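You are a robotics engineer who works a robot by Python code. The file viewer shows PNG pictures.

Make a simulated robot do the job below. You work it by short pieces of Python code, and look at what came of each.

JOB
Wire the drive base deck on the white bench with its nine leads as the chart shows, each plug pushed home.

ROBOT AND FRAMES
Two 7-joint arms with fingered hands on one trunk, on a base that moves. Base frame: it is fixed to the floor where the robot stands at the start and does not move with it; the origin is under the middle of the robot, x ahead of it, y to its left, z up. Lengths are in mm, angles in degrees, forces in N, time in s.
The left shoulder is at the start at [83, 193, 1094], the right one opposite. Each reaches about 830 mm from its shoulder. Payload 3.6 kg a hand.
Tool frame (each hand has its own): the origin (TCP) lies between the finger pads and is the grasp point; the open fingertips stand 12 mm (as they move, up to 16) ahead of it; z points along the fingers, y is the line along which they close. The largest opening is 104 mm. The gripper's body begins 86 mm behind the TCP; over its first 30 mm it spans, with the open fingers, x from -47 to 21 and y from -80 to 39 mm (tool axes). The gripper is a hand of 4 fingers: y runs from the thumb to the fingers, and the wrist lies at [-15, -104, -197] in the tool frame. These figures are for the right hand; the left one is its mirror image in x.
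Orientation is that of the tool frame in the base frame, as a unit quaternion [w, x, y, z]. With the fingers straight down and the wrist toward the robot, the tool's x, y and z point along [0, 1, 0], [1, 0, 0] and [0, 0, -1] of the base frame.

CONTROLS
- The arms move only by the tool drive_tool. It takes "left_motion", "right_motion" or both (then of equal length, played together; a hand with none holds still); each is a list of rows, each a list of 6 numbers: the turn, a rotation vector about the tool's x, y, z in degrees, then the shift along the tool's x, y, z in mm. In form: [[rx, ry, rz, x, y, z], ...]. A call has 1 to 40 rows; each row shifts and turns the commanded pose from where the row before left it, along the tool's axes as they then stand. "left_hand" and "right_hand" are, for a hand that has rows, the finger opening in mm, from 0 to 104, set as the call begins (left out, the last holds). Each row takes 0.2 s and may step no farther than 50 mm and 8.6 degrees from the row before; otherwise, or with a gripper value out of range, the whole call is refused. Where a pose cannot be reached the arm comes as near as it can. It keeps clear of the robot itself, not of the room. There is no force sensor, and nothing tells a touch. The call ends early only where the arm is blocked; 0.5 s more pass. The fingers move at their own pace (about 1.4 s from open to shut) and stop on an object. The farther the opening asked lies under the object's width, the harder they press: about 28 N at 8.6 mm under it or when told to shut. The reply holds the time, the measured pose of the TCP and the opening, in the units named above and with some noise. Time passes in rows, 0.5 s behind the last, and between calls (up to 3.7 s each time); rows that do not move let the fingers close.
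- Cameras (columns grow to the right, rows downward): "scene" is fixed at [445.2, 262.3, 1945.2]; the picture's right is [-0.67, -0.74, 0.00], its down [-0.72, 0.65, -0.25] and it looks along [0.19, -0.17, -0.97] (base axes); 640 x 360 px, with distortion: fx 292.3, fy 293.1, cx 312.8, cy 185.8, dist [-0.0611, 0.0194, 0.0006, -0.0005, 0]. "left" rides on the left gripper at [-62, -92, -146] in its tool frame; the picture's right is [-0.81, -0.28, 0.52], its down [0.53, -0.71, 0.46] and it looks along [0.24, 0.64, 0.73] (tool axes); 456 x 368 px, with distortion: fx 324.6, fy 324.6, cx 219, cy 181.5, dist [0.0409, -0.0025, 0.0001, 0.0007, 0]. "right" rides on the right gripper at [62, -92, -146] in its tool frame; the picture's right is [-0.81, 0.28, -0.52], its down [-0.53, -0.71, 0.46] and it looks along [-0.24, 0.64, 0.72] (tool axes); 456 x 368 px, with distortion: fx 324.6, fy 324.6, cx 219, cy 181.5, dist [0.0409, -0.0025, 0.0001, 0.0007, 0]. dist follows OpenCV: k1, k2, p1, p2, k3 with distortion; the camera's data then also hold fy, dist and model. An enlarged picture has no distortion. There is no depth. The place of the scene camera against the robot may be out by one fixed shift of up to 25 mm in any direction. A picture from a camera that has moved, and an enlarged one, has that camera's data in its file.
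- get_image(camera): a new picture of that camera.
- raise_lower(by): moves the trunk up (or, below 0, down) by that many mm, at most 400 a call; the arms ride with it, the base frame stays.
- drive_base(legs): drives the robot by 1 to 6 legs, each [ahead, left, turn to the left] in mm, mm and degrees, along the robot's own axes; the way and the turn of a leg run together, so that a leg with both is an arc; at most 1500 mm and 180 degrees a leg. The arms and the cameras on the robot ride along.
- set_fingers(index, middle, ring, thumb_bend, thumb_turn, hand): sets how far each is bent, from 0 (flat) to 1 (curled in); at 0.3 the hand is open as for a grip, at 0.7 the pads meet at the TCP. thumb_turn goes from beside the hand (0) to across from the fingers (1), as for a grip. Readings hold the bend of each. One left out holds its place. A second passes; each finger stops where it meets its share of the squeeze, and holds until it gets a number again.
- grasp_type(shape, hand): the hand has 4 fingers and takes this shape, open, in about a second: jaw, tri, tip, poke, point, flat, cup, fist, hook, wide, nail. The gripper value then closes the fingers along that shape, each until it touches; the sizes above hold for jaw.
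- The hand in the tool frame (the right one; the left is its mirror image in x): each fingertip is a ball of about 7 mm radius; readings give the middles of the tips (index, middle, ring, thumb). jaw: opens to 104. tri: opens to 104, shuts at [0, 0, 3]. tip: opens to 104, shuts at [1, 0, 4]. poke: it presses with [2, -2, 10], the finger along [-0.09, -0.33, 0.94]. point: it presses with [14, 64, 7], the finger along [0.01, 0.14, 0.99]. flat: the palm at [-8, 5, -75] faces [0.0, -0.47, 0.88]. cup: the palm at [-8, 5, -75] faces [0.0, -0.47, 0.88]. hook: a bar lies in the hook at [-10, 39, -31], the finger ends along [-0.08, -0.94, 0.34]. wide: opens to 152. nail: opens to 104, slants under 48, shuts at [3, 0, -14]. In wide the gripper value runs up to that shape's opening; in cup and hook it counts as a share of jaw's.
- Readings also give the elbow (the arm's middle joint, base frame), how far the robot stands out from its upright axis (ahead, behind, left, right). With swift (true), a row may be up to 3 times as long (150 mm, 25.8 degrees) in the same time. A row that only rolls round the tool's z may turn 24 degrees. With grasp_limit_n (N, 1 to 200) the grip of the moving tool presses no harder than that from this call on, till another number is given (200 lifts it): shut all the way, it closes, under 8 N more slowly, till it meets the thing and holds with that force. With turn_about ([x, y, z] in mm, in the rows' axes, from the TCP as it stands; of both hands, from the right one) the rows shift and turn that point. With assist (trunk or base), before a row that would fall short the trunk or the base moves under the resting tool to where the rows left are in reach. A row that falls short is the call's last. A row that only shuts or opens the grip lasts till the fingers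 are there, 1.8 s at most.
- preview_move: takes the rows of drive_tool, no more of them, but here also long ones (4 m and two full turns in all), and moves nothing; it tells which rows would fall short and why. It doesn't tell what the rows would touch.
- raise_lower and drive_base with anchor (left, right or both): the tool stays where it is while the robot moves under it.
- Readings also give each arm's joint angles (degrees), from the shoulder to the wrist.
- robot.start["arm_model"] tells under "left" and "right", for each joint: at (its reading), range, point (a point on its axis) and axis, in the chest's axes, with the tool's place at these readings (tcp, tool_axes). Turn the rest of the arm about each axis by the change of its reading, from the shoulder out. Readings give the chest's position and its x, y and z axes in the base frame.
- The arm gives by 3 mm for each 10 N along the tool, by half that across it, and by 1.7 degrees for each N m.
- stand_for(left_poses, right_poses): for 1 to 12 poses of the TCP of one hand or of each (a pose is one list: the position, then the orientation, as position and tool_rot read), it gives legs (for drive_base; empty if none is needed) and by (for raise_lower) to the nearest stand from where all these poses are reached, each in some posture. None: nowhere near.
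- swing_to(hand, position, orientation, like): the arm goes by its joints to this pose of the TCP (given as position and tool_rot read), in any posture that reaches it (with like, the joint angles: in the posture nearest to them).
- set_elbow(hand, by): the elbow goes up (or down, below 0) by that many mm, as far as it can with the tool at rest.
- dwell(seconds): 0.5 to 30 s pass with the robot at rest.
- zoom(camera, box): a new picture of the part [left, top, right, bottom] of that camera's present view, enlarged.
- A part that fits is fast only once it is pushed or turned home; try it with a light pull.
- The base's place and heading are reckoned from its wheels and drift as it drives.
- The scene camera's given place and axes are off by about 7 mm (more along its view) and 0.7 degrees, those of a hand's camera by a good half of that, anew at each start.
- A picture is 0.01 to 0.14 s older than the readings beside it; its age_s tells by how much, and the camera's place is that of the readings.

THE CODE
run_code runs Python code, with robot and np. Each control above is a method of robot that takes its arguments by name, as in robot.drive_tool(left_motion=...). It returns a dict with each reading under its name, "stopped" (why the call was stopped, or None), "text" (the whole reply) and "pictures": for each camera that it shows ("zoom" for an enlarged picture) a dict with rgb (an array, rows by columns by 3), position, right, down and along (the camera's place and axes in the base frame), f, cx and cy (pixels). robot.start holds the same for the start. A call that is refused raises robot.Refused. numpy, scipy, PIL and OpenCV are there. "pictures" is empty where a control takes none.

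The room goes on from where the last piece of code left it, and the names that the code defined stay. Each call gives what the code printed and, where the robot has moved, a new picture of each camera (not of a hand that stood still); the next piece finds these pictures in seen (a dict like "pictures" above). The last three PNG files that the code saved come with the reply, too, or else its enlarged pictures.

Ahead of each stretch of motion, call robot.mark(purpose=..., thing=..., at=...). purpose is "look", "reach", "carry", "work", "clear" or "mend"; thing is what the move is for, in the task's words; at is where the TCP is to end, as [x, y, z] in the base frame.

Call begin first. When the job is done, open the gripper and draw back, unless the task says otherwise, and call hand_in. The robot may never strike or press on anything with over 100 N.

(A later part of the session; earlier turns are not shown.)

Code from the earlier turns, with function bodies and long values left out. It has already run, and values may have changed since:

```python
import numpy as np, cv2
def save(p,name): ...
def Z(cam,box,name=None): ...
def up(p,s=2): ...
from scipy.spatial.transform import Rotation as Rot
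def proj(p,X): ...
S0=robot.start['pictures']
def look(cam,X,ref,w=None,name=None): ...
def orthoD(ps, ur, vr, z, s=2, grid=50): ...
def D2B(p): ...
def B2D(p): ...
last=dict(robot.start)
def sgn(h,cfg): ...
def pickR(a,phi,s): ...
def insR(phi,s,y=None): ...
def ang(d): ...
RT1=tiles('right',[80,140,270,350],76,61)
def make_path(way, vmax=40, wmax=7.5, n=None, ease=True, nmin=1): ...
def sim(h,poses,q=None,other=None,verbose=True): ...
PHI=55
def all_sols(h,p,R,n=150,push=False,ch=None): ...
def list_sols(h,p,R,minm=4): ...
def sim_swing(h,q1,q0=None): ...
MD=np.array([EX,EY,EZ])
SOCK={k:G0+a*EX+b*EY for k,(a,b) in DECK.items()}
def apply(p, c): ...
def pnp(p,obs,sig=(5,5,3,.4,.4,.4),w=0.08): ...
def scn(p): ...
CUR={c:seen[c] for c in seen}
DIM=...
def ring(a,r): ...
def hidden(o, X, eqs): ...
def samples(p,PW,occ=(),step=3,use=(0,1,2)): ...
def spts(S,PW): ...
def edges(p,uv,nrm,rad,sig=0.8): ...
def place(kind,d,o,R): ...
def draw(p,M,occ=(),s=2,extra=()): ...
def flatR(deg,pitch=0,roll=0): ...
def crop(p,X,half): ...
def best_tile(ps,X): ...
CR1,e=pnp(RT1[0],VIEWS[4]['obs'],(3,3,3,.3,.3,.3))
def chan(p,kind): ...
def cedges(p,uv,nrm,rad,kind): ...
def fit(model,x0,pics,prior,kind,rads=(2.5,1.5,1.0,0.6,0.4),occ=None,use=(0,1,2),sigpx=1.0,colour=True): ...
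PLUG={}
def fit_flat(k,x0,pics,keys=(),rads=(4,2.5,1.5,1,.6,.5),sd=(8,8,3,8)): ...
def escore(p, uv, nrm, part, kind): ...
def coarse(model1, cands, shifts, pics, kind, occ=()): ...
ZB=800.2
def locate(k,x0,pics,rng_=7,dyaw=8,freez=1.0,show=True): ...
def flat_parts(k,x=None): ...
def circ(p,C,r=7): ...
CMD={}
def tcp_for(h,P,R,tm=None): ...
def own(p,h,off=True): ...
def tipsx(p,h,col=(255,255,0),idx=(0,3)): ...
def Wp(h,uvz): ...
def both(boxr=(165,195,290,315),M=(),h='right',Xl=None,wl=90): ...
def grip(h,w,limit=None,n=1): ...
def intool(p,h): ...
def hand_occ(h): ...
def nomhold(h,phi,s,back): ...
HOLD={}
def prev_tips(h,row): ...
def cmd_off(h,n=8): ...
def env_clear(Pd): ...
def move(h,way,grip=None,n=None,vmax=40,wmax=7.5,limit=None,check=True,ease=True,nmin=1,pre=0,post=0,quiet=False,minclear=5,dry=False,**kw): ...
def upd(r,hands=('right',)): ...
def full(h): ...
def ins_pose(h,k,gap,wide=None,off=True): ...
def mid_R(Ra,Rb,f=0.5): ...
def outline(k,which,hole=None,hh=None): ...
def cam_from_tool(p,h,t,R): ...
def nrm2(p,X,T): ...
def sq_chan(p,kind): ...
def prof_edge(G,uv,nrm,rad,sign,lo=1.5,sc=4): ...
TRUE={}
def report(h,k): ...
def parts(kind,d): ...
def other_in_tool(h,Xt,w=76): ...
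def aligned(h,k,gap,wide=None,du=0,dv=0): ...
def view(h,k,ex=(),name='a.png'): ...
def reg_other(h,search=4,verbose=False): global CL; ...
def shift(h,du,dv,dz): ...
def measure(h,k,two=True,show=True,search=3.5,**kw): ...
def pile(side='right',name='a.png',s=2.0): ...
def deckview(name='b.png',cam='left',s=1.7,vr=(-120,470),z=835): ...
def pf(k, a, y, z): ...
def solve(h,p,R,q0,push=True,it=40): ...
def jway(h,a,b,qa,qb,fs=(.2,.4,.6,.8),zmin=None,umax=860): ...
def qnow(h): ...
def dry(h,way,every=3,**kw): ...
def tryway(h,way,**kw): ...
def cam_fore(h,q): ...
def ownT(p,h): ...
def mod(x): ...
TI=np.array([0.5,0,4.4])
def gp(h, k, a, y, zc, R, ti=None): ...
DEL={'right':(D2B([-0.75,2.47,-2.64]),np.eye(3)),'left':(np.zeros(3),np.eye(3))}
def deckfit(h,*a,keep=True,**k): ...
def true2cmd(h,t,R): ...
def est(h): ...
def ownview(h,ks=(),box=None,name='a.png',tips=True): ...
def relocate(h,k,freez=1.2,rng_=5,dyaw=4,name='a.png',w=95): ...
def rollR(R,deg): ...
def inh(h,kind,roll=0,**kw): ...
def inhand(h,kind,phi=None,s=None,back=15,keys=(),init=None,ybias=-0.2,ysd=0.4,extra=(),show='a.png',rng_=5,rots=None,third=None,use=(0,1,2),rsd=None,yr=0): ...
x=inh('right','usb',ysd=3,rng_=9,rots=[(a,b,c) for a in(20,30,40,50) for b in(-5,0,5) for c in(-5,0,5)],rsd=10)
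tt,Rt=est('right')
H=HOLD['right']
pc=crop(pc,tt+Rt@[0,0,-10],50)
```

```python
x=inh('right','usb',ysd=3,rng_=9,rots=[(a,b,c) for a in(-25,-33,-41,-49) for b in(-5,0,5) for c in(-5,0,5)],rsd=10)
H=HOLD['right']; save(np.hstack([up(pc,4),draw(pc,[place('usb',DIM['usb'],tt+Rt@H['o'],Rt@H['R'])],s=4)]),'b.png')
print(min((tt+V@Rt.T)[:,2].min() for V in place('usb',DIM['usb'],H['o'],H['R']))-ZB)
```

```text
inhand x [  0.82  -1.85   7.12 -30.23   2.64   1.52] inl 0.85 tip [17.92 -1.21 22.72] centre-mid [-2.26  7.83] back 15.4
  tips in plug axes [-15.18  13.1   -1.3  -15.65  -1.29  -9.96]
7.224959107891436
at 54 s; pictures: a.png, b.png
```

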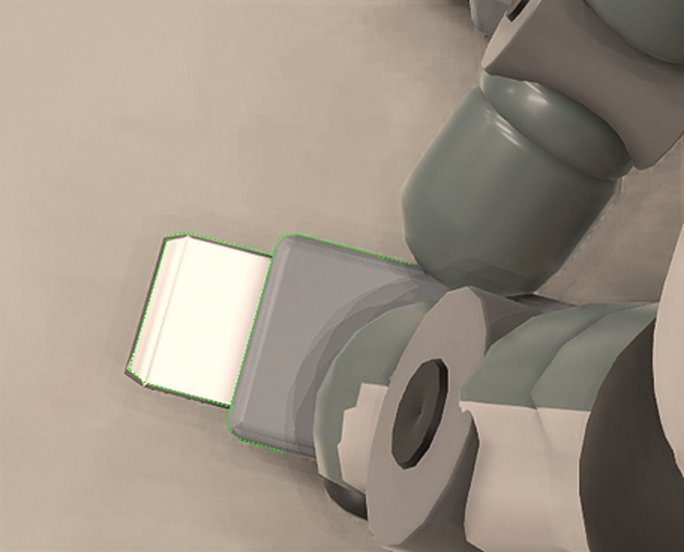

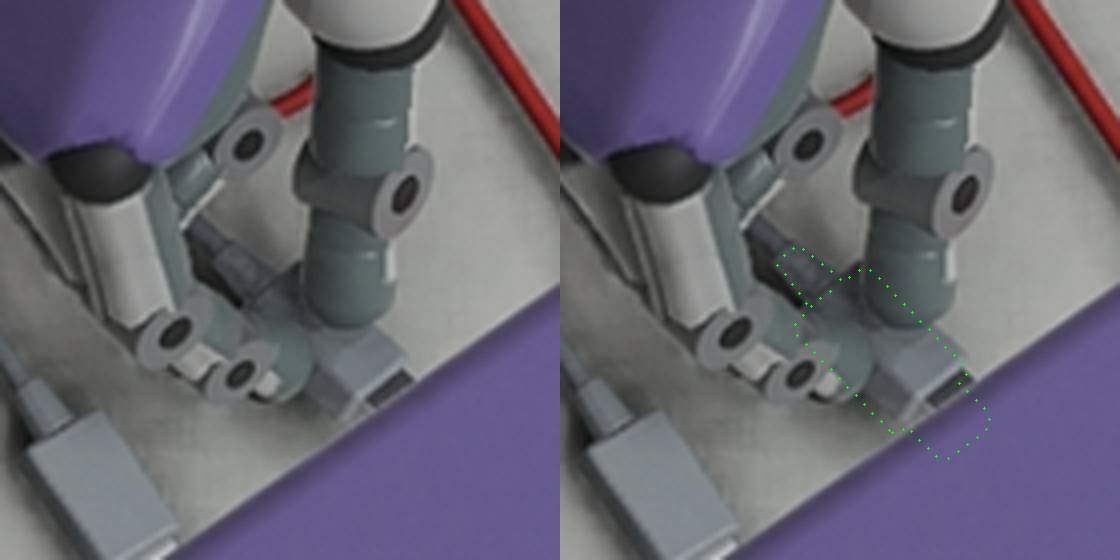

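```python
robot.mark(purpose='mend',thing='grey lead, first plug (set down to grip anew)',at=(CMD['right'][0]+[0,0,8]).tolist())
r=move('right',[shift('right',0,0,-7)],vmax=5,check=False)
Rg=pickR(ang(194.5),58,1)
r=move('right',[(CMD['right'][0]+[0,0,6],CMD['right'][1]),(CMD['right'][0]+[0,0,22],Rg)],grip=26,limit=200,pre=2,vmax=10,check=False)
HOLD['right']=None
r=robot.grasp_type(shape='nail',hand='right'); upd(r)
r=grip('right',26,n=4); print(last['right_fingertips'],last['right_bend'])
PLUG['g1b'][:2]=(532,-112); relocate('right','g1b',rng_=8,dyaw=8,name='a.png',w=120)
tt,Rt=est('right'); pc=scn(look('scene',tt+[0,0,20],S0['scene'])); save(up(crop(pc,tt+Rt@[0,0,-20],60),4),'b.png')
```

```text
t=54.6 stopped=None | right uvz=[ 550.53 -106.    816.4 ] w=11.1 tips=[[2.2, 9.7, 2.6], [1.5, -8.0, 2.9]] q=[81, 72, -119, 76, 128, -74, -99] elbow=[ 514. -167. 1209.]
  read-cmd [ 0.1   1.84 -0.62] ang 0.65
t=57.2 stopped=None | right uvz=[ 550.63 -106.8   839.2 ] w=27.1 tips=[[0.5, 19.8, 3.9], [-0.8, -20.9, 3.2]] q=[82, 76, -117, 77, 130, -78, -106] elbow=[ 499. -172. 1218.]
  read-cmd [0.2  1.04 0.18] ang 0.66
t=58.1 stopped=None | right uvz=[ 550.8  -106.65  839.  ] w=96.8 tips=[[0.3, 57.9, 2.2], [0.4, -59.4, 2.2]] q=[82, 75, -117, 77, 130, -78, -106] elbow=[ 503. -171. 1220.]
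t=61.0 stopped=None | right uvz=[ 550.8  -106.65  839.  ] w=26.5 tips=[[2.2, 19.4, -13.7], [1.7, -21.0, -15.1]] q=[82, 75, -117, 77, 130, -78, -106] elbow=[ 503. -171. 1220.]
[[2.2, 19.4, -13.7], [-9.0, -4.1, -46.7], [-25.6, -6.8, -55.6], [1.7, -21.0, -15.1]] [0.71, 0.93, 0.95, 0.5, 1.0]
g1b [ 530.77 -112.32  805.93  191.47] dz 1.08 +- 0.72 score 0.83 0.77
at 61 s; pictures: scene, right, a.png, b.png
```

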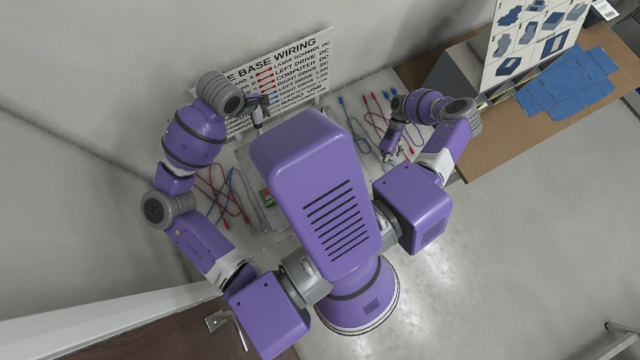

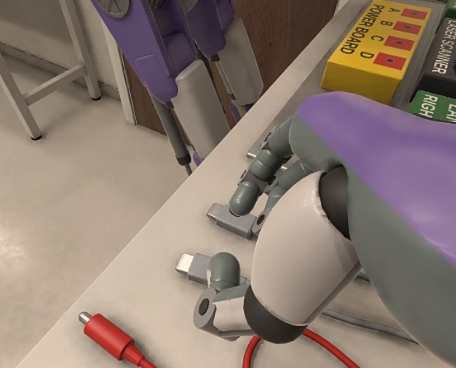

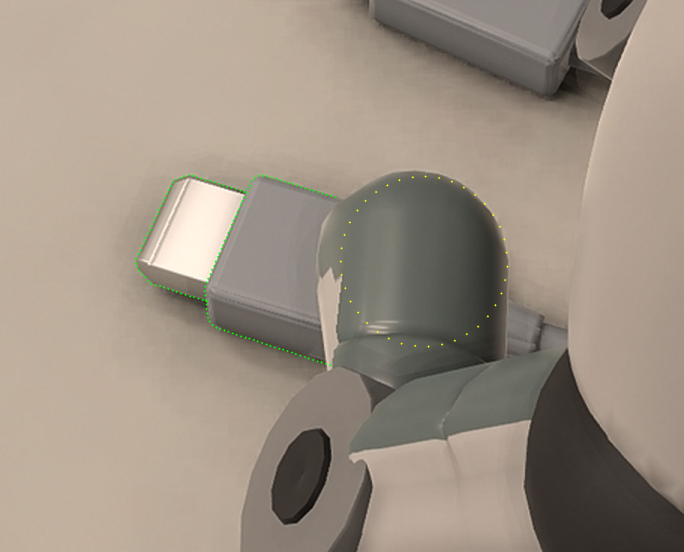

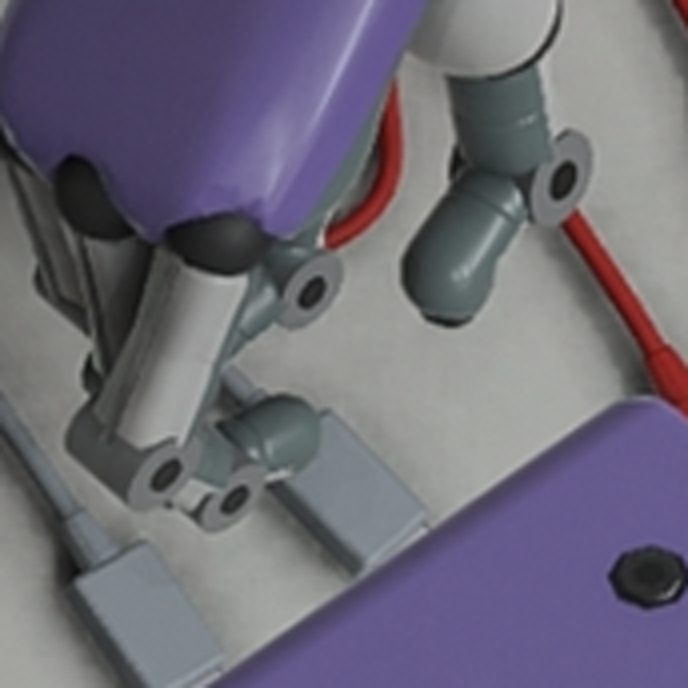

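```python
tt,Rt=est('right'); pe=cam_from_tool(Z('right',[60,120,230,330]),'right',tt,Rt)
im=orthoD([pe],(470,560),(-190,-40),ZB,5,10); save(im,'a.png')
pe2=apply(best_tile(RT1,D2B([487,-130,800])),CR1); save(orthoD([apply(p,CR1) for p in RT1],(470,560),(-190,-40),ZB,5,10),'b.png')
print(B2D(DEL['right'][0]))
```

```text
[-0.75  2.47 -1.11]
at 61 s; pictures: a.png, b.png
```

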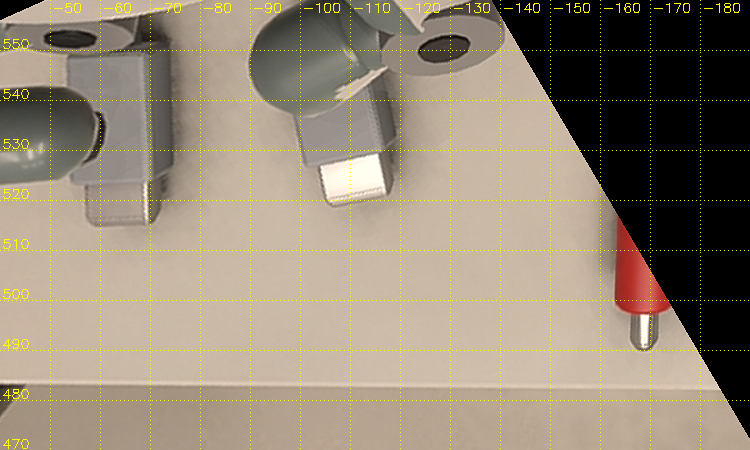

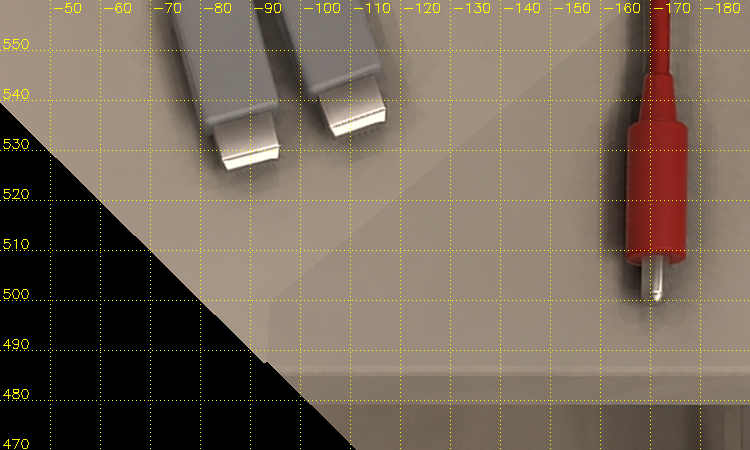

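```python
r=robot.grasp_type(shape='tip',hand='right'); upd(r,hands=())
DEL['right']=(D2B([-0.75,2.47,-1.7]),np.eye(3))
Rg=pickR(ang(PLUG['g1b'][3]),PHI,1); w=gp('right','g1b',-15,0.5,8.6,Rg)
robot.mark(purpose='mend',thing='grey lead, first plug (slide it to the bench edge)',at=w[0].tolist())
r=move('right',[gp('right','g1b',-15,0.5,24,Rg)],grip=27,n=8,check=False)
r=move('right',[w],vmax=6,check=False)
r=grip('right',6,limit=5,n=2)
ownview('right',['g1b'])
```

```text
t=61.9 stopped=None
t=64.2 stopped=None | right uvz=[ 547.92 -108.31  829.4 ] w=24.9 tips=[[0.6, 19.8, 3.7], [-0.4, -21.3, 3.3]] q=[79, 73, -117, 72, 134, -79, -106] elbow=[ 509. -165. 1207.]
  read-cmd [-1.07  2.42  0.18] ang 0.50
t=65.3 stopped=None | right uvz=[ 549.83 -110.1   813.9 ] w=25.6 tips=[[0.0, 20.6, 3.1], [-0.4, -21.3, 3.3]] q=[76, 70, -116, 67, 135, -79, -108] elbow=[ 519. -157. 1195.]
  read-cmd [0.83 0.63 0.08] ang 0.50
t=66.8 stopped=None | right uvz=[ 549.61 -110.05  813.8 ] w=12.9 tips=[[0.7, 11.1, 3.6], [0.3, -14.4, 2.3]] q=[76, 70, -116, 67, 135, -79, -108] elbow=[ 517. -158. 1195.]
at 67 s; pictures: scene, right, a.png
```

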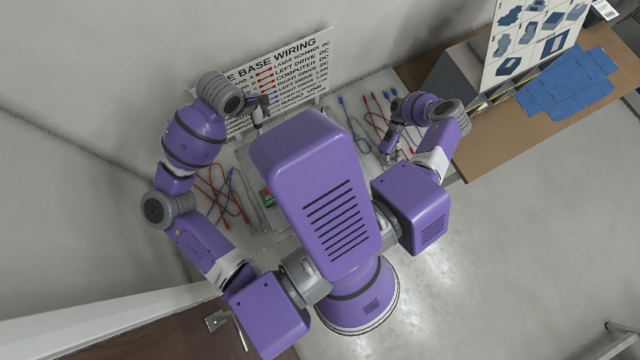

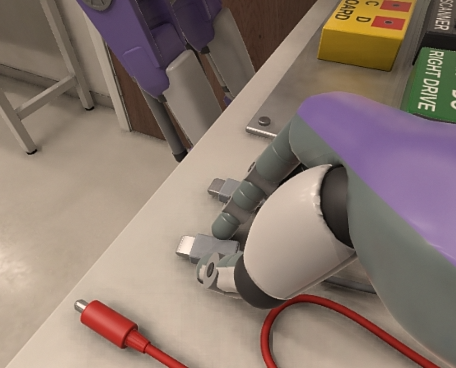

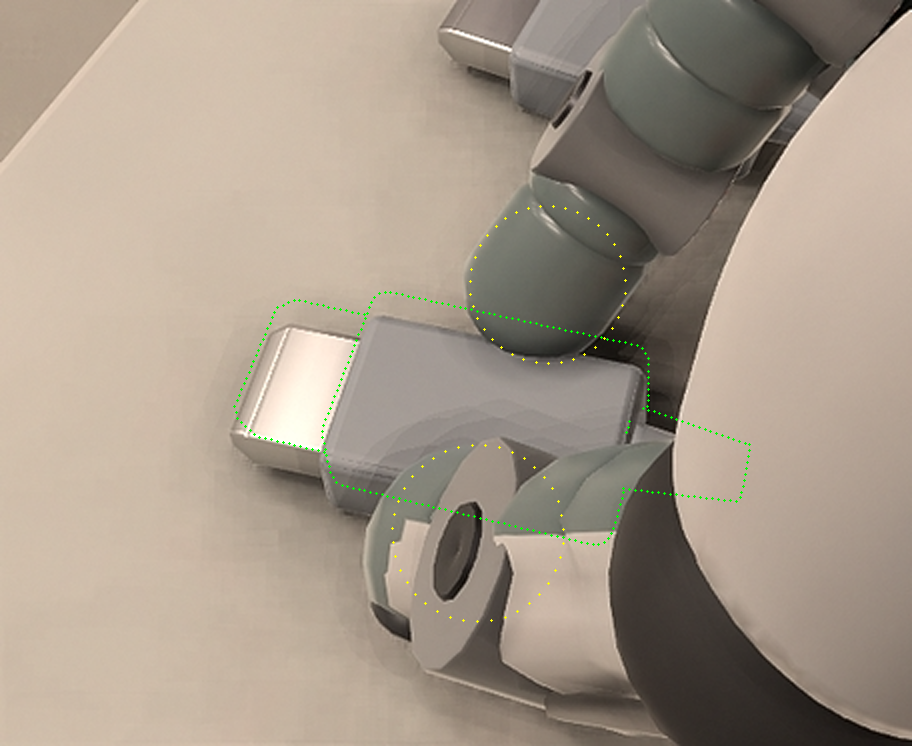

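```python
def at_pinch(h,u,v,z,yaw,roll=0,phi=None):
    R=pickR(ang(yaw),phi or PHI,sgn(h,'B')); R=rollR(R,roll) if roll else R
    return true2cmd(h,D2B([u,v,ZB+z])-R@TI,R)
way=[at_pinch('right',520,-116,8.0,168),at_pinch('right',493,-113,8.0,135)]
robot.mark(purpose='mend',thing='grey lead, first plug (slide it to the bench edge)',at=way[-1][0].tolist())
r=move('right',way,vmax=10,wmax=6)
PLUG['g1b']=np.array([493-10.6,-113+10.6,ZB+4.65,135]); relocate('right','g1b',freez=2,name='a.png',dyaw=8)
tt,Rt=est('right'); x=PLUG['g1b']; print((tt+np.array(last['right_fingertips'])[[0,3]]@Rt.T-D2B([x[0],x[1],ZB]))@flatR(x[3]))
pe=cam_from_tool(Z('right',[120,150,300,330]),'right',tt,Rt); save(orthoD([pe],(450,530),(-160,-60),ZB,7,10),'b.png')
```

```text
right rows 11 max err 0.0 min clear 31 (sphere 9) min margin 4 end [-37.  71.   4.  74. 147. -66. -89.] elbow [ 352. -190. 1191.]
t=70.0 stopped=None | right uvz=[ 495.43 -116.17  814.9 ] w=12.4 tips=[[0.5, 12.0, 4.2], [0.3, -14.4, 2.3]] q=[-35, 80, -10, 74, 163, -62, -99] elbow=[ 386. -197. 1218.]
  read-cmd [-0.39  1.38  1.68] ang 0.14
g1b [ 480.   -105.59  803.03  141.4 ] dz -1.82 +- 0.34 score 0.79 0.92
[[-16.24 -14.23   9.98]
 [-14.54  12.14  11.43]]
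at 70 s; pictures: scene, right, a.png, b.png
```

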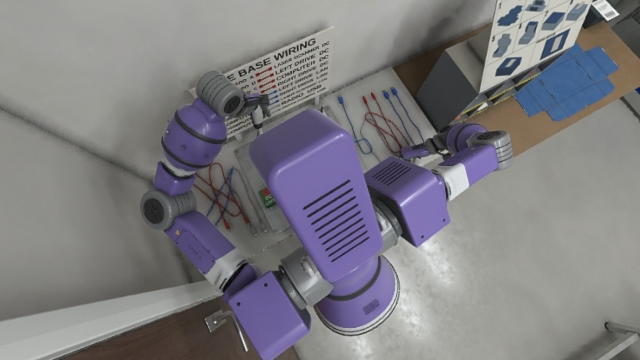

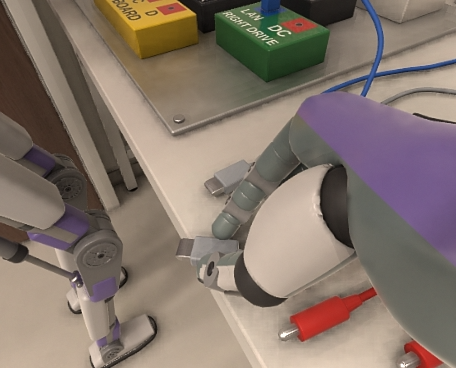

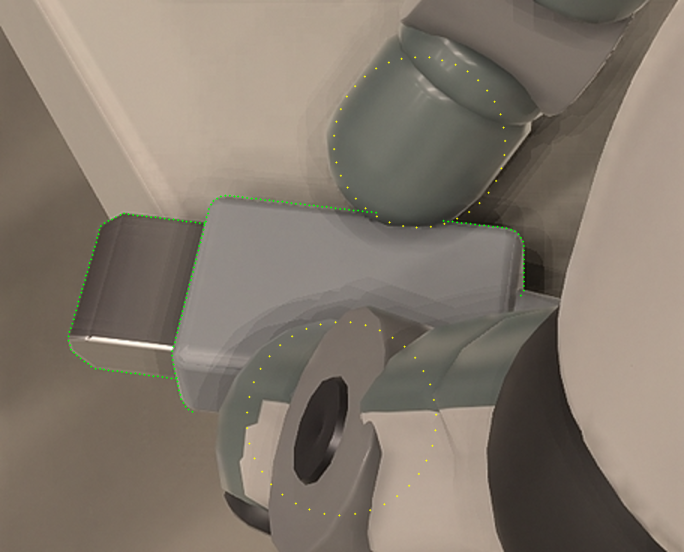

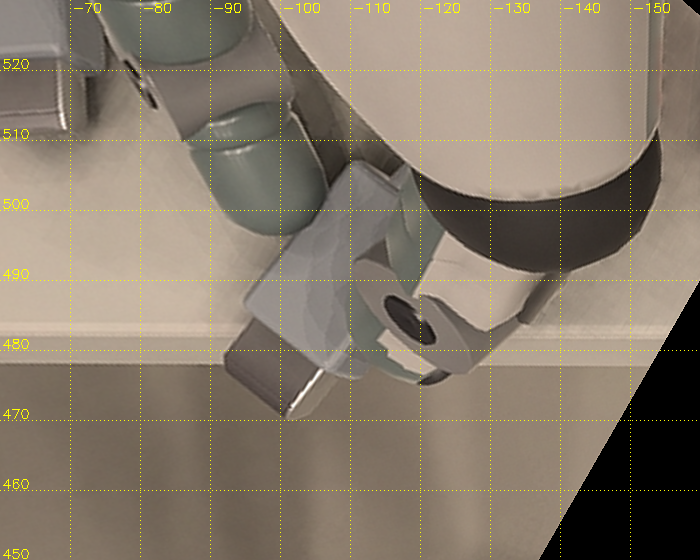

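```python
Rg=rollR(pickR(ang(PLUG['g1b'][3]),PHI,1),-3)
x=PLUG['g1b']; A_=ang(x[3]); P=D2B([x[0],x[1],ZB+5.9])-14.5*A_; w=true2cmd('right',P-Rg@TI,Rg)
robot.mark(purpose='mend',thing='grey lead, first plug (full pinch at the edge)',at=w[0].tolist())
r=move('right',[w],grip=23,pre=2,nmin=2,check=False)
r=grip('right',6,limit=8,n=2)
relocate('right','g1b',freez=2,name='a.png',dyaw=6)
tt,Rt=est('right'); x=PLUG['g1b']; print(B2D(DEL['right'][0]),(tt+np.array(last['right_fingertips'])[[0,3]]@Rt.T-D2B([x[0],x[1],ZB]))@flatR(x[3]))
```

```text
t=72.2 stopped=None | right uvz=[ 495.97 -117.47  810.8 ] w=22.1 tips=[[-0.5, 18.4, 4.7], [0.5, -19.9, 3.1]] q=[-25, 75, -12, 69, 152, -70, -98] elbow=[ 375. -191. 1187.]
  read-cmd [1.71 1.59 1.51] ang 0.81
t=73.2 stopped=None | right uvz=[ 495.12 -117.38  810.4 ] w=13.7 tips=[[0.6, 13.3, 4.8], [0.9, -14.5, 3.6]] q=[-25, 75, -12, 69, 152, -70, -98] elbow=[ 375. -191. 1187.]
g1b [ 479.48 -108.23  804.17  149.95] dz -0.68 +- 1.37 score 0.56 0.35
[-0.75  2.47  0.8 ] [[-15.13 -13.58   7.01]
 [-11.43  14.     6.71]]
at 73 s; pictures: scene, right, a.png
```

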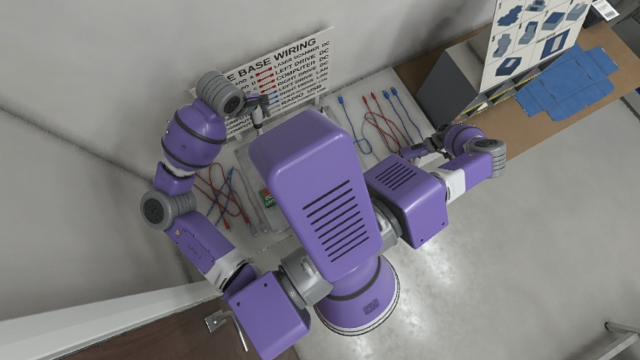

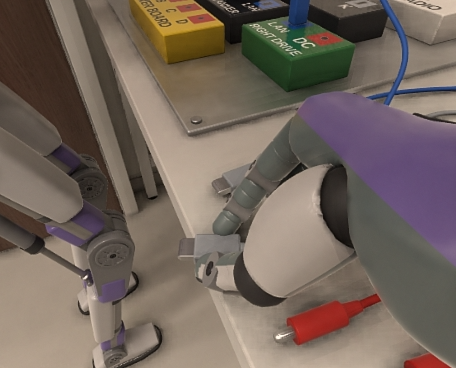

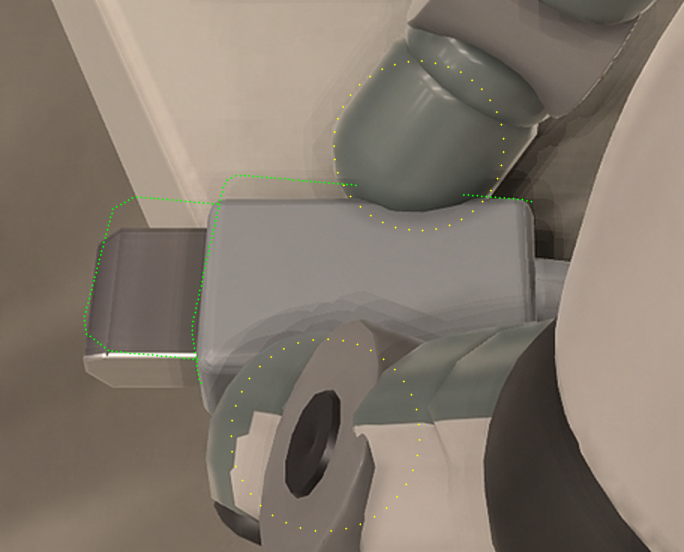

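```python
r=grip('right',6,limit=200,n=2)
tp=shift('right',14,-8,32)
robot.mark(purpose='carry',thing='grey lead, first plug to RADIO USB',at=tp[0].tolist())
r=move('right',[shift('right',1,0,8),tp],vmax=12,check=False)
x=inh('right','usb',ysd=0.8,rng_=6,rots=[(a,b,c) for a in(-10,0,10) for b in(-6,0,6) for c in(-15,-10,-5,0)],rsd=8)
```

```text
t=74.2 stopped=None | right uvz=[ 495.29 -116.41  810.2 ] w=11.1 tips=[[1.2, 12.0, 3.9], [0.4, -12.8, 2.9]] q=[-25, 75, -12, 69, 152, -70, -98] elbow=[ 377. -192. 1186.]
t=76.0 stopped=None | right uvz=[ 509.4  -124.77  841.6 ] w=11.0 tips=[[0.3, 13.6, 4.4], [1.5, -13.8, 3.3]] q=[-36, 76, 3, 72, 149, -72, -93] elbow=[ 369. -195. 1205.]
  read-cmd [1.14 2.29 0.31] ang 0.57
inhand x [ -1.62  -2.49   0.37  16.71   7.2  -10.98] inl 0.37 tip [19.47 -4.29 15.93] centre-mid [0.06 2.06] back 13.5
  tips in plug axes [-16.31  12.28  -5.39 -10.59 -13.67   1.48]
at 76 s; pictures: scene, right, a.png
```

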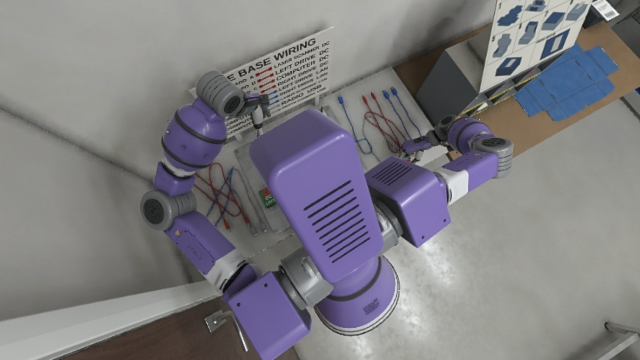

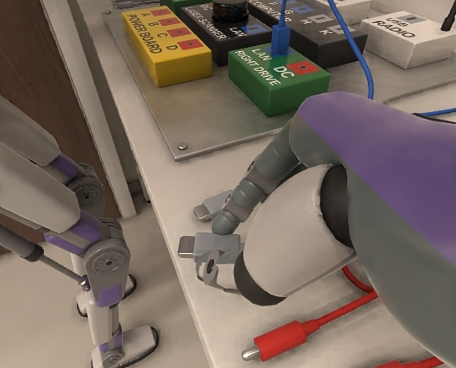

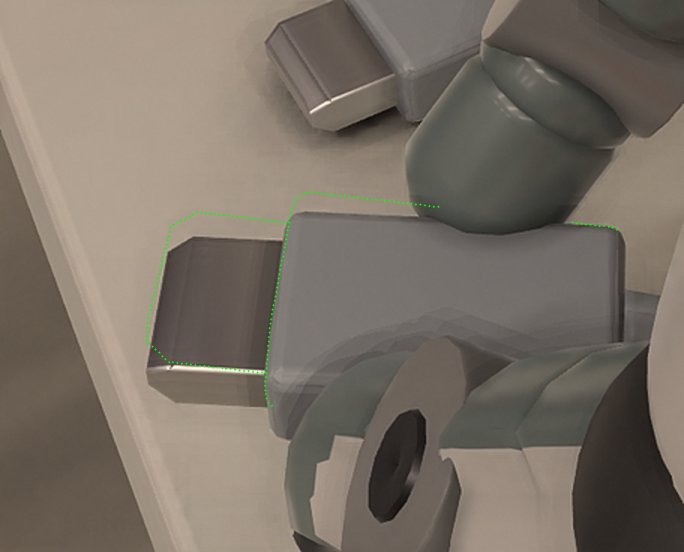

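```python
def inhand(h,kind,phi=None,s=None,back=15,keys=(),init=None,ybias=-0.2,ysd=0.4,extra=(),show='a.png',rng_=5,rots=None,third=None,use=(0,1,2),rsd=None,yr=0):
    phi=PHI if phi is None else phi; s=s or sgn(h,'B'); o0,R0,mid=nomhold(h,phi,s,back); m=1 if h=='right' else -1
    c=intool(CUR[h],h); u,v=proj(c,o0-6*R0[:,0]); p=intool(Z(h,[u-45,v-36,u+45,v+36]),h); p['occ']=hand_occ(h)
    def pz(x):
        Rr=R0@Rot.from_euler('xyz',x[3:6],degrees=True).as_matrix(); return mid+Rr[:,0]*back+R0@x[:3],Rr
    def mod(x):
        d=dict(DIM[kind]); d.update(zip(keys,x[6:]))
        if kind=='dc': d['T']=d['W']; d['t']=d['w']
        return [place(kind,d,*pz(x))]
    if init is None:
        g=np.arange(-rng_,rng_+.1,0.4); sh=np.array([R0@[a,yr,b] for a in g for b in g])
        cands=rots or [(0,b,c_) for b in(-8,-4,0,4,8) for c_ in(-8,-4,0,4,8)]
        sc,c_,d=coarse(lambda c_:place(kind,DIM[kind],*pz(np.r_[0,0,0,c_])),cands,sh,[p],kind); init=np.r_[R0.T@d,c_]
    elif init is True:
        H=HOLD[h]; init=np.r_[R0.T@(H['o']-mid-H['R'][:,0]*back),Rot.from_matrix(R0.T@H['R']).as_euler('xyz',degrees=True)]
    x0=np.r_[init,[DIM[kind][k] for k in keys]]
    def prior(x):
        o,Rr=pz(x); cen=o-Rr[:,0]*((o-mid)@Rr[:,0])
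        return np.r_[(cen[1]-mid[1]-ybias)/ysd,x[0]/6,x[2]/4 if third is None else ((cen-mid)@R0[:,2]-third[0])/third[1],x[3]/0.01 if kind=='dc' else (x[3]-x0[3])/(rsd or 4),(x[4]-x0[4])/8,(x[5]-x0[5])/8,(x[6:]-x0[6:])/0.6]
    x,inf=fit(mod,x0,[p]+list(extra),prior,kind,rads=(1.2,.8,.5,.3,.25),use=use)
    o,Rr=pz(x); HOLD[h]=dict(kind=kind,o=o,R=Rr,x=x[:6],p=p,phi=phi,s=s); tip=o+Rr[:,0]*DIM[kind]['l']
    print('inhand x',x,'inl',inf['inl'],'tip',tip,'centre-mid',((o-Rr[:,0]*((o-mid)@Rr[:,0])-mid)@R0)[1:],'back %.1f'%((o-mid)@Rr[:,0]))
    if show: save(np.hstack([cv2.resize(draw(q,mod(x)),(684,552),interpolation=cv2.INTER_AREA) for q in [p]+list(extra)]),show)
    return x
x=inh('right','usb',ysd=0.8,rng_=6,rots=[(a,b,c) for a in(-10,0,10) for b in(-6,0,6) for c in(-16,-12,-8,-4)],rsd=8)
hp,hR=ins_pose('right','RUSB',7); print(B2D(hp),(MD@hR).T); list_sols('right',hp,hR)
hp,hR=ins_pose('right','H',7); list_sols('right',hp,hR)
```

```text
inhand x [ -1.23  -0.25   3.41   2.     2.26 -12.13] inl 0.98 tip [17.69 -5.39 18.61] centre-mid [-0.52  3.36] back 13.7
  tips in plug axes [-16.8   13.76  -3.17 -10.64 -12.99  -3.59]
[865.82 105.49 871.58] [[ 0.15  0.55 -0.82]
 [ 0.98  0.04  0.21]
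 [ 0.15 -0.84 -0.53]]
   [ 27.  -5. -13.  81. -72. -65.  18.] m18 cl16 elbow [461. 157. 976.]
   [ 34.  11. -35.  81. -53. -82.  27.] m33 cl16 elbow [502.  84. 989.]
   [ 46.  22. -59.  81. -35. -94.  39.] m21 cl16 elbow [ 552.   39. 1025.]
   [  60.   26.  -81.   81.  -17. -100.   52.] m15 cl16 elbow [ 596.   24. 1069.]
   [  88.   20. -125.   81.   19. -100.   81.] m15 cl16 elbow [ 665.   59. 1166.]
   [  27.   -5.  -13.   81.  109.   65. -162.] m10 cl16 elbow [461. 155. 976.]
   [  40.   18.  -48.   81.  137.   89. -147.] m25 cl16 elbow [ 529.   56. 1006.]
   [  55.   25.  -72.   81.  156.   98. -133.] m8 cl16 elbow [ 579.   27. 1051.]
   [  93.   16. -135.   81. -152.   97.  -93.] m12 cl16 elbow [ 675.   80. 1187.]
   [ 21.   4. -38.  94. -66. -89.  24.] m26 cl16 elbow [429. 115. 966.]
   [ 11. -16. -16.  94. -86. -66.  18.] m7 cl16 elbow [370. 205. 976.]
   [  36.   17.  -61.   94.  -46. -107.   36.] m8 cl16 elbow [505.  61. 993.]
   [  94.    5. -140.   94.   40. -110.  102.] m5 cl16 elbow [ 676.  136. 1189.]
   [  14.   -9.  -23.   94.  101.   74. -161.] m11 cl16 elbow [385. 173. 967.]
   [  26.    9.  -45.   94.  121.   96. -152.] m19 cl16 elbow [455.  92. 972.]
   [  95.    5. -141.   94. -139.  109.  -77.] m6 cl16 elbow [ 677.  140. 1192.]
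at 76 s; pictures: a.png
```

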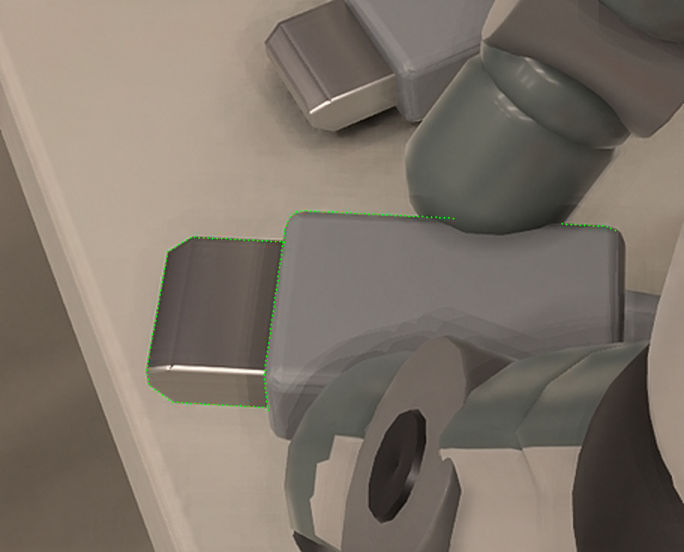

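```python
_sim=sim
def sim(h,poses,q=None,verbose=True):
    o=_sim(h,poses,q,verbose=verbose); cf=np.array([cam_fore(h,x[0]) for x in o]); bad=(cf[:,0]>35)&(cf[:,1]<66)
    if verbose and bad.any(): print('  camera near forearm in rows',np.where(bad)[0].tolist())
    return o
DEL['right']=(D2B([3.2,0.4,1.8]),np.eye(3))
hp,hR=aligned('right','RUSB',9); t,R=CMD['right']
for v1,v2 in [((590,-130,940),(740,-50,985)),((620,-110,950),(770,-20,985))]:
    way=[(D2B(v1),mid_R(R,hR,0.12)),(D2B(v2),mid_R(R,hR,0.55)),(hp+D2B([-12,0,60]),mid_R(R,hR,0.95)),(hp,hR)]; dry('right',way,3,vmax=30)
```

```text
right rows 21 max err 223.5 min clear -2 (sphere 9) min margin 1 end [ -65.  146.   39.   94.   33. -100.   98.] elbow [ 662.  -15. 1295.]
[ 516. -130.  855.] [-43.  74.  15.  75. 144. -73. -89.] 0.0 32 [ 359. -195. 1208.]
[ 568. -134.  923.] [-45.  64.  43.  87. 124. -77. -66.] 0.0 36 [ 319. -187. 1198.]
[ 638. -112.  962.] [-40.  60.  51. 106. 103. -67. -42.] 0.0 106 [ 308. -181. 1184.]
[712. -69. 983.] [-34.  68.  43. 124.  66. -56.  -4.] 0.0 172 [ 348. -190. 1193.]
[775. -12. 981.] [-32. 111.  17. 129.  25. -56.  67.] 0.0 113 [ 517. -162. 1333.]
[821.  62. 963.] [-59. 140.  36. 120.  28. -81.  87.] 0.0 72 [ 643.  -48. 1319.]
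[858. 106. 914.] [ -65.  146.   42.  100.   32. -100.   92.] 156.6 8 [ 662.  -14. 1297.]
every row is in reach
right rows 21 max err 223.5 min clear -2 (sphere 9) min margin 1 end [ -65.  146.   39.   94.   33. -100.   98.] elbow [ 662.  -15. 1295.]
[ 518. -127.  854.] [-41.  74.  14.  75. 144. -73. -88.] 0.0 33 [ 360. -195. 1207.]
[ 573. -121.  919.] [-44.  66.  39.  87. 126. -76. -67.] 0.0 45 [ 330. -190. 1200.]
[ 645. -101.  959.] [-38.  66.  45. 100. 112. -68. -47.] 0.0 97 [ 337. -189. 1194.]
[720. -59. 979.] [-34.  73.  41. 117.  80. -53. -11.] 0.0 160 [ 369. -195. 1210.]
[783.  -6. 984.] [-34. 106.  22. 126.  34. -51.  55.] 0.0 103 [ 501. -173. 1317.]
[827.  68. 964.] [-59. 140.  37. 119.  29. -80.  86.] 0.0 66 [ 643.  -47. 1319.]
[858. 106. 914.] [ -65.  146.   42.  100.   32. -100.   92.] 156.6 8 [ 662.  -14. 1297.]
every row is in reach
at 76 s; pictures: scene
```

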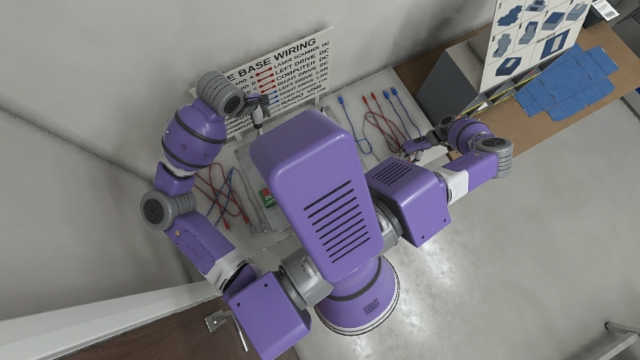

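```python
A1=(D2B([570,-125,930]),mid_R(R,hR,0.05)); q1,e=solve('right',*A1,qnow('right'),push=False); print(np.round(q1),e)
B1=(hp+D2B([-25,-15,85]),mid_R(R,hR,0.92)); q2,e=solve('right',*B1,[34,11,-35,85,-53,-82,20]); print(np.round(q2),e)
sim_swing('right',q2,q1)
for q0 in([10,55,-10,90,110,-95,-70],):
    q1b,e=solve('right',*A1,q0,push=False); print(np.round(q1b),e,cam_fore('right',q1b)); 
    way=[(D2B([700,-80,975]),mid_R(R,hR,0.4)),(D2B([780,10,980]),mid_R(R,hR,0.75)),(hp+D2B([-12,0,60]),mid_R(R,hR,0.95)),(hp,hR)]
    o=sim('right',make_path([A1]+way,30),q1b)
    for x in o[::3]: print(np.round(x[0]),np.round(B2D(x[4][2])))
```

```text
[-64.  74.  48.  85. 140. -72. -74.] 8.201235062940939e-14
[ 29.  12. -24. 109. -43. -86.   4.] 1.2676152413882514e-13
[ 570. -125.  930.] 36 127
[ 524. -143.  894.] 43 91
[ 488. -154.  856.] 63 53
[ 467. -155.  819.] 32 32
[ 464. -149.  784.] -5 31
[ 481. -135.  754.] -36 14
[ 518. -114.  735.] -54 -23
[574. -86. 731.] -56 -72
[644. -50. 748.] -35 -55
[718.  -8. 791.] -26 -12
[788.  40. 861.] 38 21
[840.  90. 957.] 56 77
[-38.  64.  39.  85. 123. -83. -64.] 2.2858282555738144e-13 (np.float64(74.24112459405356), np.float64(59.474374324075846))
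right rows 18 max err 223.5 min clear -2 (sphere 9) min margin 1 end [ -65.  146.   39.   94.   33. -100.   98.] elbow [ 662.  -15. 1295.]
  camera near forearm in rows [0]
[-37.  63.  42.  89. 120. -81. -60.] [ 324. -184. 1182.]
[-36.  62.  47. 108.  99. -65. -36.] [ 324. -183. 1180.]
[-31.  70.  38. 124.  61. -55.   1.] [ 360. -191. 1195.]
[-36. 115.  17. 132.  21. -63.  75.] [ 536. -150. 1340.]
[-60. 141.  37. 120.  28. -88.  88.] [ 648.  -39. 1313.]
[ -65.  146.   42.  100.   32. -100.   92.] [ 662.  -14. 1297.]
at 76 s; pictures: none, as the robot has not moved
```

```python
V=(D2B([705,-70,980]),mid_R(R,hR,0.45))
robot.mark(purpose='carry',thing='grey lead, first plug to RADIO USB',at=hp.tolist())
r=move('right',[(D2B([580,-128,935]),mid_R(R,hR,0.1)),V],vmax=30)
Q,m,cl,el=all_sols('right',*V,400); k=np.where((Q[:,5]<0)&(m>3))[0]; k=k[np.argsort(el[k,2])]
for i in k[::max(1,len(k)//10)]: print(np.round(Q[i]),np.round(el[i]),np.round(cam_fore('right',Q[i])),round(cl[i]))
```

```text
right rows 11 max err 0.0 min clear 31 (sphere 6) min margin 19 end [-33.  65.  42. 123.  69. -58.  -8.] elbow [ 341. -187. 1183.]
  camera near forearm in rows [3]
t=78.7 stopped=None | right uvz=[703.29 -71.26 980.7 ] w=13.5 tips=[[1.6, 11.1, 3.5], [1.5, -14.1, 1.8]] q=[-46, 69, 52, 124, 71, -51, -5] elbow=[ 344. -192. 1213.]
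  read-cmd [-1.71 -1.26  0.7 ] ang 0.48
[  21.   18.   44.  124.   40. -112.  -43.] [437.   2. 984.] [83. 46.] 126
[  17.   22.   42.  124.   44. -108.  -39.] [420. -20. 990.] [78. 54.] 144
[ -1.  41.  36. 124.  59. -87. -22.] [ 361. -110. 1051.] [48. 82.] 179
[-12.  52.  36. 124.  64. -75. -15.] [ 344. -150. 1103.] [28. 91.] 179
[-44.  69.  50. 124.  71. -52.  -5.] [ 344. -194. 1210.] [-7. 95.] 177
[ 101.  -10.  104.  124.  -50. -101. -139.] [ 683.  173. 1238.] [44. 84.] 179
[ 108.  106. -110.  124.   72.  -42.   -0.] [ 356. -200. 1259.] [-21.  93.] 172
[ 44. 108. -59. 124.  72. -24.  10.] [ 393. -193. 1342.] [-41.  86.] 169
[ 13. 119. -40. 124.  50.  -8.  41.] [ 441. -165. 1404.] [-53.  79.] 177
[  7. 122. -38. 124.  19.  -5.  75.] [ 455. -154. 1417.] [-55.  78.] 179
[  2. 127. -36. 124. -36.  -6. 133.] [ 474. -139. 1432.] [-56.  77.] 179
at 79 s; pictures: scene, right
```

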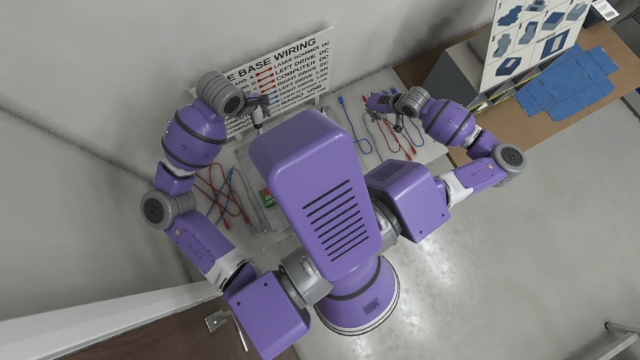

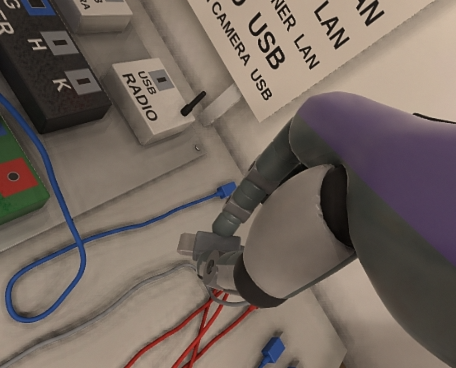

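```python
r=robot.set_elbow(hand='right',by=-170); upd(r)
x=inh('right','usb',init=True,ysd=0.6,show=None)
hp,hR=aligned('right','RUSB',9)
way=[(D2B([785,15,975]),mid_R(V[1],hR,0.55)),(hp+D2B([-10,0,55]),mid_R(V[1],hR,0.92)),(hp,hR)]
r=move('right',way,vmax=25)
e=measure('right','RUSB',two=False,search=4.5)
```

```text
t=81.2 stopped=None | right uvz=[703.29 -71.68 980.7 ] w=12.3 tips=[[1.6, 11.1, 3.5], [0.5, -14.3, 3.5]] q=[-1, 41, 37, 124, 59, -87, -23] elbow=[ 360. -109. 1052.]
inhand x [ -1.87  -0.03   2.18   4.1    9.19 -10.56] inl 0.87 tip [19.55 -5.97 14.43] centre-mid [-0.42  1.83] back 12.8
  tips in plug axes [-14.65  12.73  -3.39 -11.03 -12.25  -0.37]
right rows 14 max err 0.0 min clear -2 (sphere 10) min margin 11 end [ 36.  12. -40.  79. -55. -83.  25.] elbow [508.  79. 988.]
TOO NEAR
deck: true-cmd [ 0.83 -1.08  1.4 ] true-read [2.54 0.59 0.7 ] rot [-0.16  0.19  0.15] [] sd [0.17 0.05 0.16] RDC:32/36,21/24 RUSB:38/48,30/32
  TIP rel RUSB [-176.71 -158.21  126.03] front z 130.70 tilt u,v -33.1 36.1 yaw 33.8
inhand x [ -1.84   0.03   2.26   4.24   9.28 -10.65] inl 0.86 tip [19.53 -5.95 14.48] centre-mid [-0.37  1.91] back 12.8
  TIP rel RUSB [-176.68 -158.22  125.98] front z 130.63 tilt u,v -33.2 36.1 yaw 33.8
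at 82 s; pictures: scene, a.png
```

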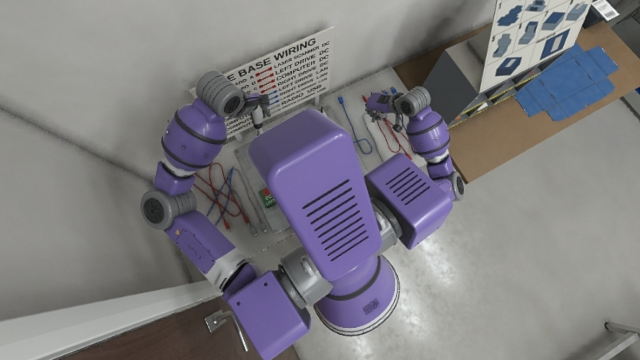

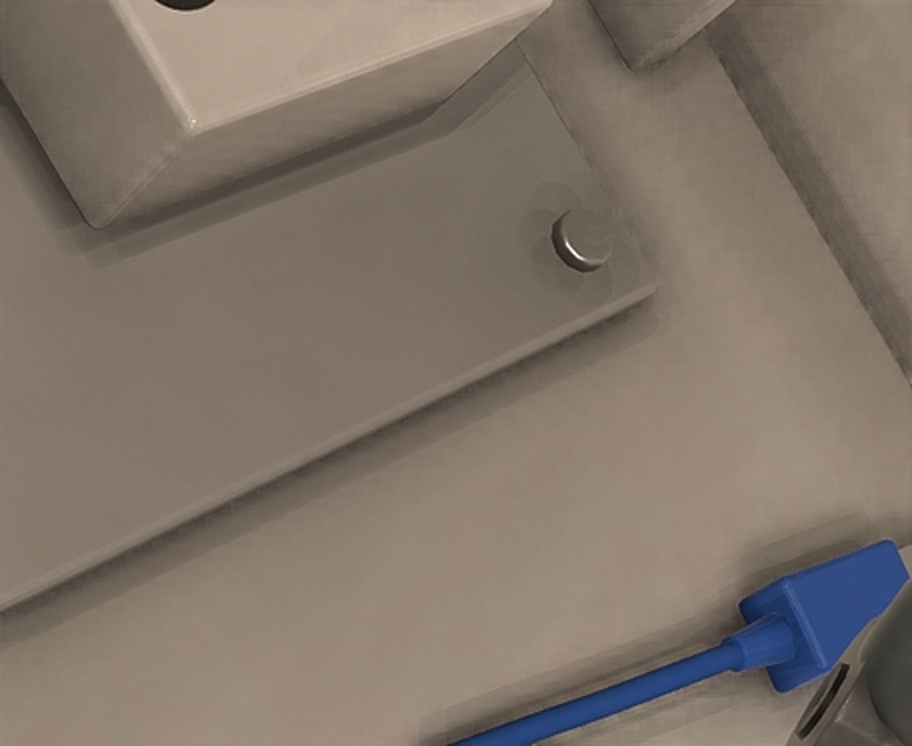

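```python
def tip_at(h,k,R,gap,du=0,dv=0):
    H=HOLD[h]; tip=H['o']+H['R'][:,0]*DIM[H['kind']]['l']; return true2cmd(h,SOCK[k]+D2B([du,dv,gap])-R@tip,R)
def yawfix(h,R):
    w=B2D(R@HOLD[h]['R'][:,1]); a=np.arctan2(w[1],w[0]); return Rot.from_euler('z',-a).as_matrix()@R
DEL['right']=(D2B([3.0,0.3,1.8]),np.eye(3))
Rn=yawfix('right',insR(56,1)); hp,hR=tip_at('right','RUSB',Rn,9)
way=[(D2B([785,15,975]),mid_R(V[1],hR,0.55)),(hp+D2B([-10,0,55]),mid_R(V[1],hR,0.92)),(hp,hR)]
r=move('right',way,vmax=25)
if r: e=measure('right','RUSB',two=False,search=4.5)
```

```text
right rows 14 max err 0.0 min clear 15 (sphere 9) min margin 13 end [ 42.  17. -42.  83. -34. -89.  19.] elbow [ 536.   57. 1006.]
t=84.8 stopped=None | right uvz=[871.55 101.   872.5 ] w=13.3 tips=[[1.2, 13.4, 4.6], [0.6, -13.4, 1.8]] q=[41, 16, -40, 83, -35, -88, 18] elbow=[ 537.   62. 1006.]
  read-cmd [0.65 0.38 1.94] ang 0.72
deck: true-cmd [2.7  1.   3.19] true-read [2.05 0.62 1.26] rot [0.   0.37 0.11] [] sd [0.04 0.09 0.04] DUSB:23/27,22/26 RUSB:45/48,29/32
  TIP rel RUSB [-0.49  0.96 10.43] front z 19.15 tilt u,v -11.5 8.0 yaw 0.0
inhand x [-0.49 -0.37  4.59  3.28 11.63 -6.59] inl 0.91 tip [19.77 -3.07 16.11] centre-mid [-0.52  4.32] back 13.6
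  TIP rel RUSB [ 2.47 -0.03  9.28] front z 18.05 tilt u,v -7.7 10.6 yaw 1.1
at 86 s; pictures: scene, right, a.png
```

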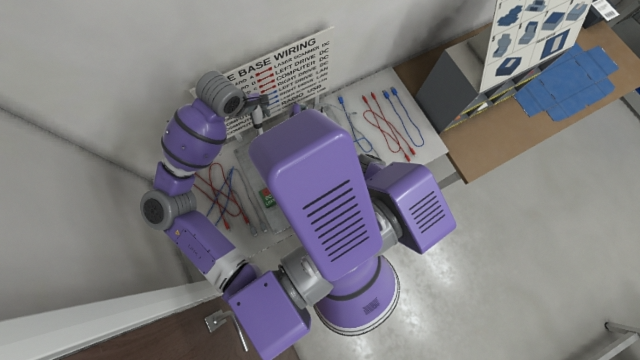

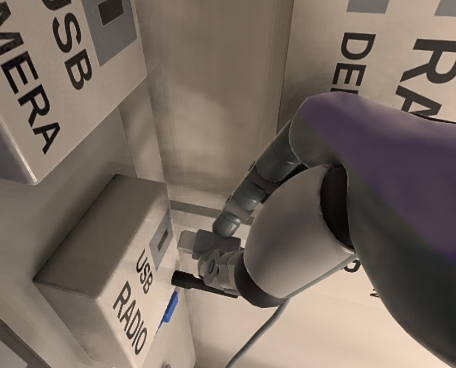

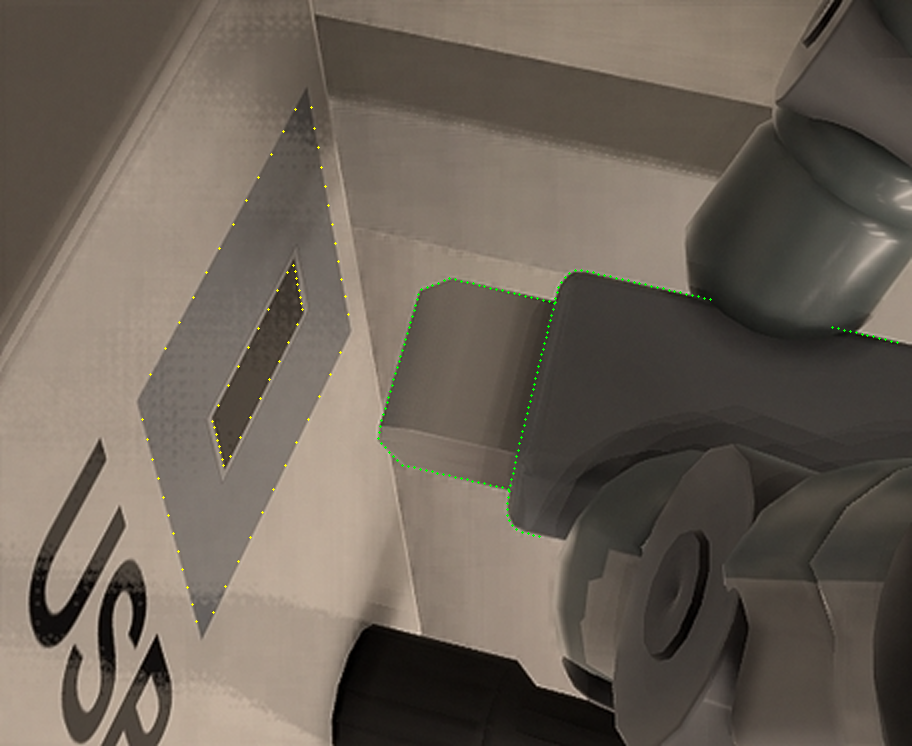

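```python
reg_other('right',verbose=True); H=HOLD['right']; q=other_in_tool('right',H['o']-15*H['R'][:,0]); qq=crop(q,H['o']-15*H['R'][:,0],30)
t,R=TRUE['right']; xt=[((outline('RUSB',w)[0]-t)@R,(255,255,0)) for w in('sq','hole')]
save(np.hstack([up(qq,4),draw(qq,[place('usb',DIM['usb'],H['o'],H['R'])],s=4,extra=xt)]),'a.png')
```

```text
left A(-0.0,-3.7) B(0.0,-3.6) C(0.1,-3.7) LDC(-0.0,-3.6) LLAN(0.0,-3.5) SDC(-0.0,-3.6) CDC(-0.1,-3.5) E(-0.1,-3.5) K(0.1,-3.6)
at 86 s; pictures: a.png
```

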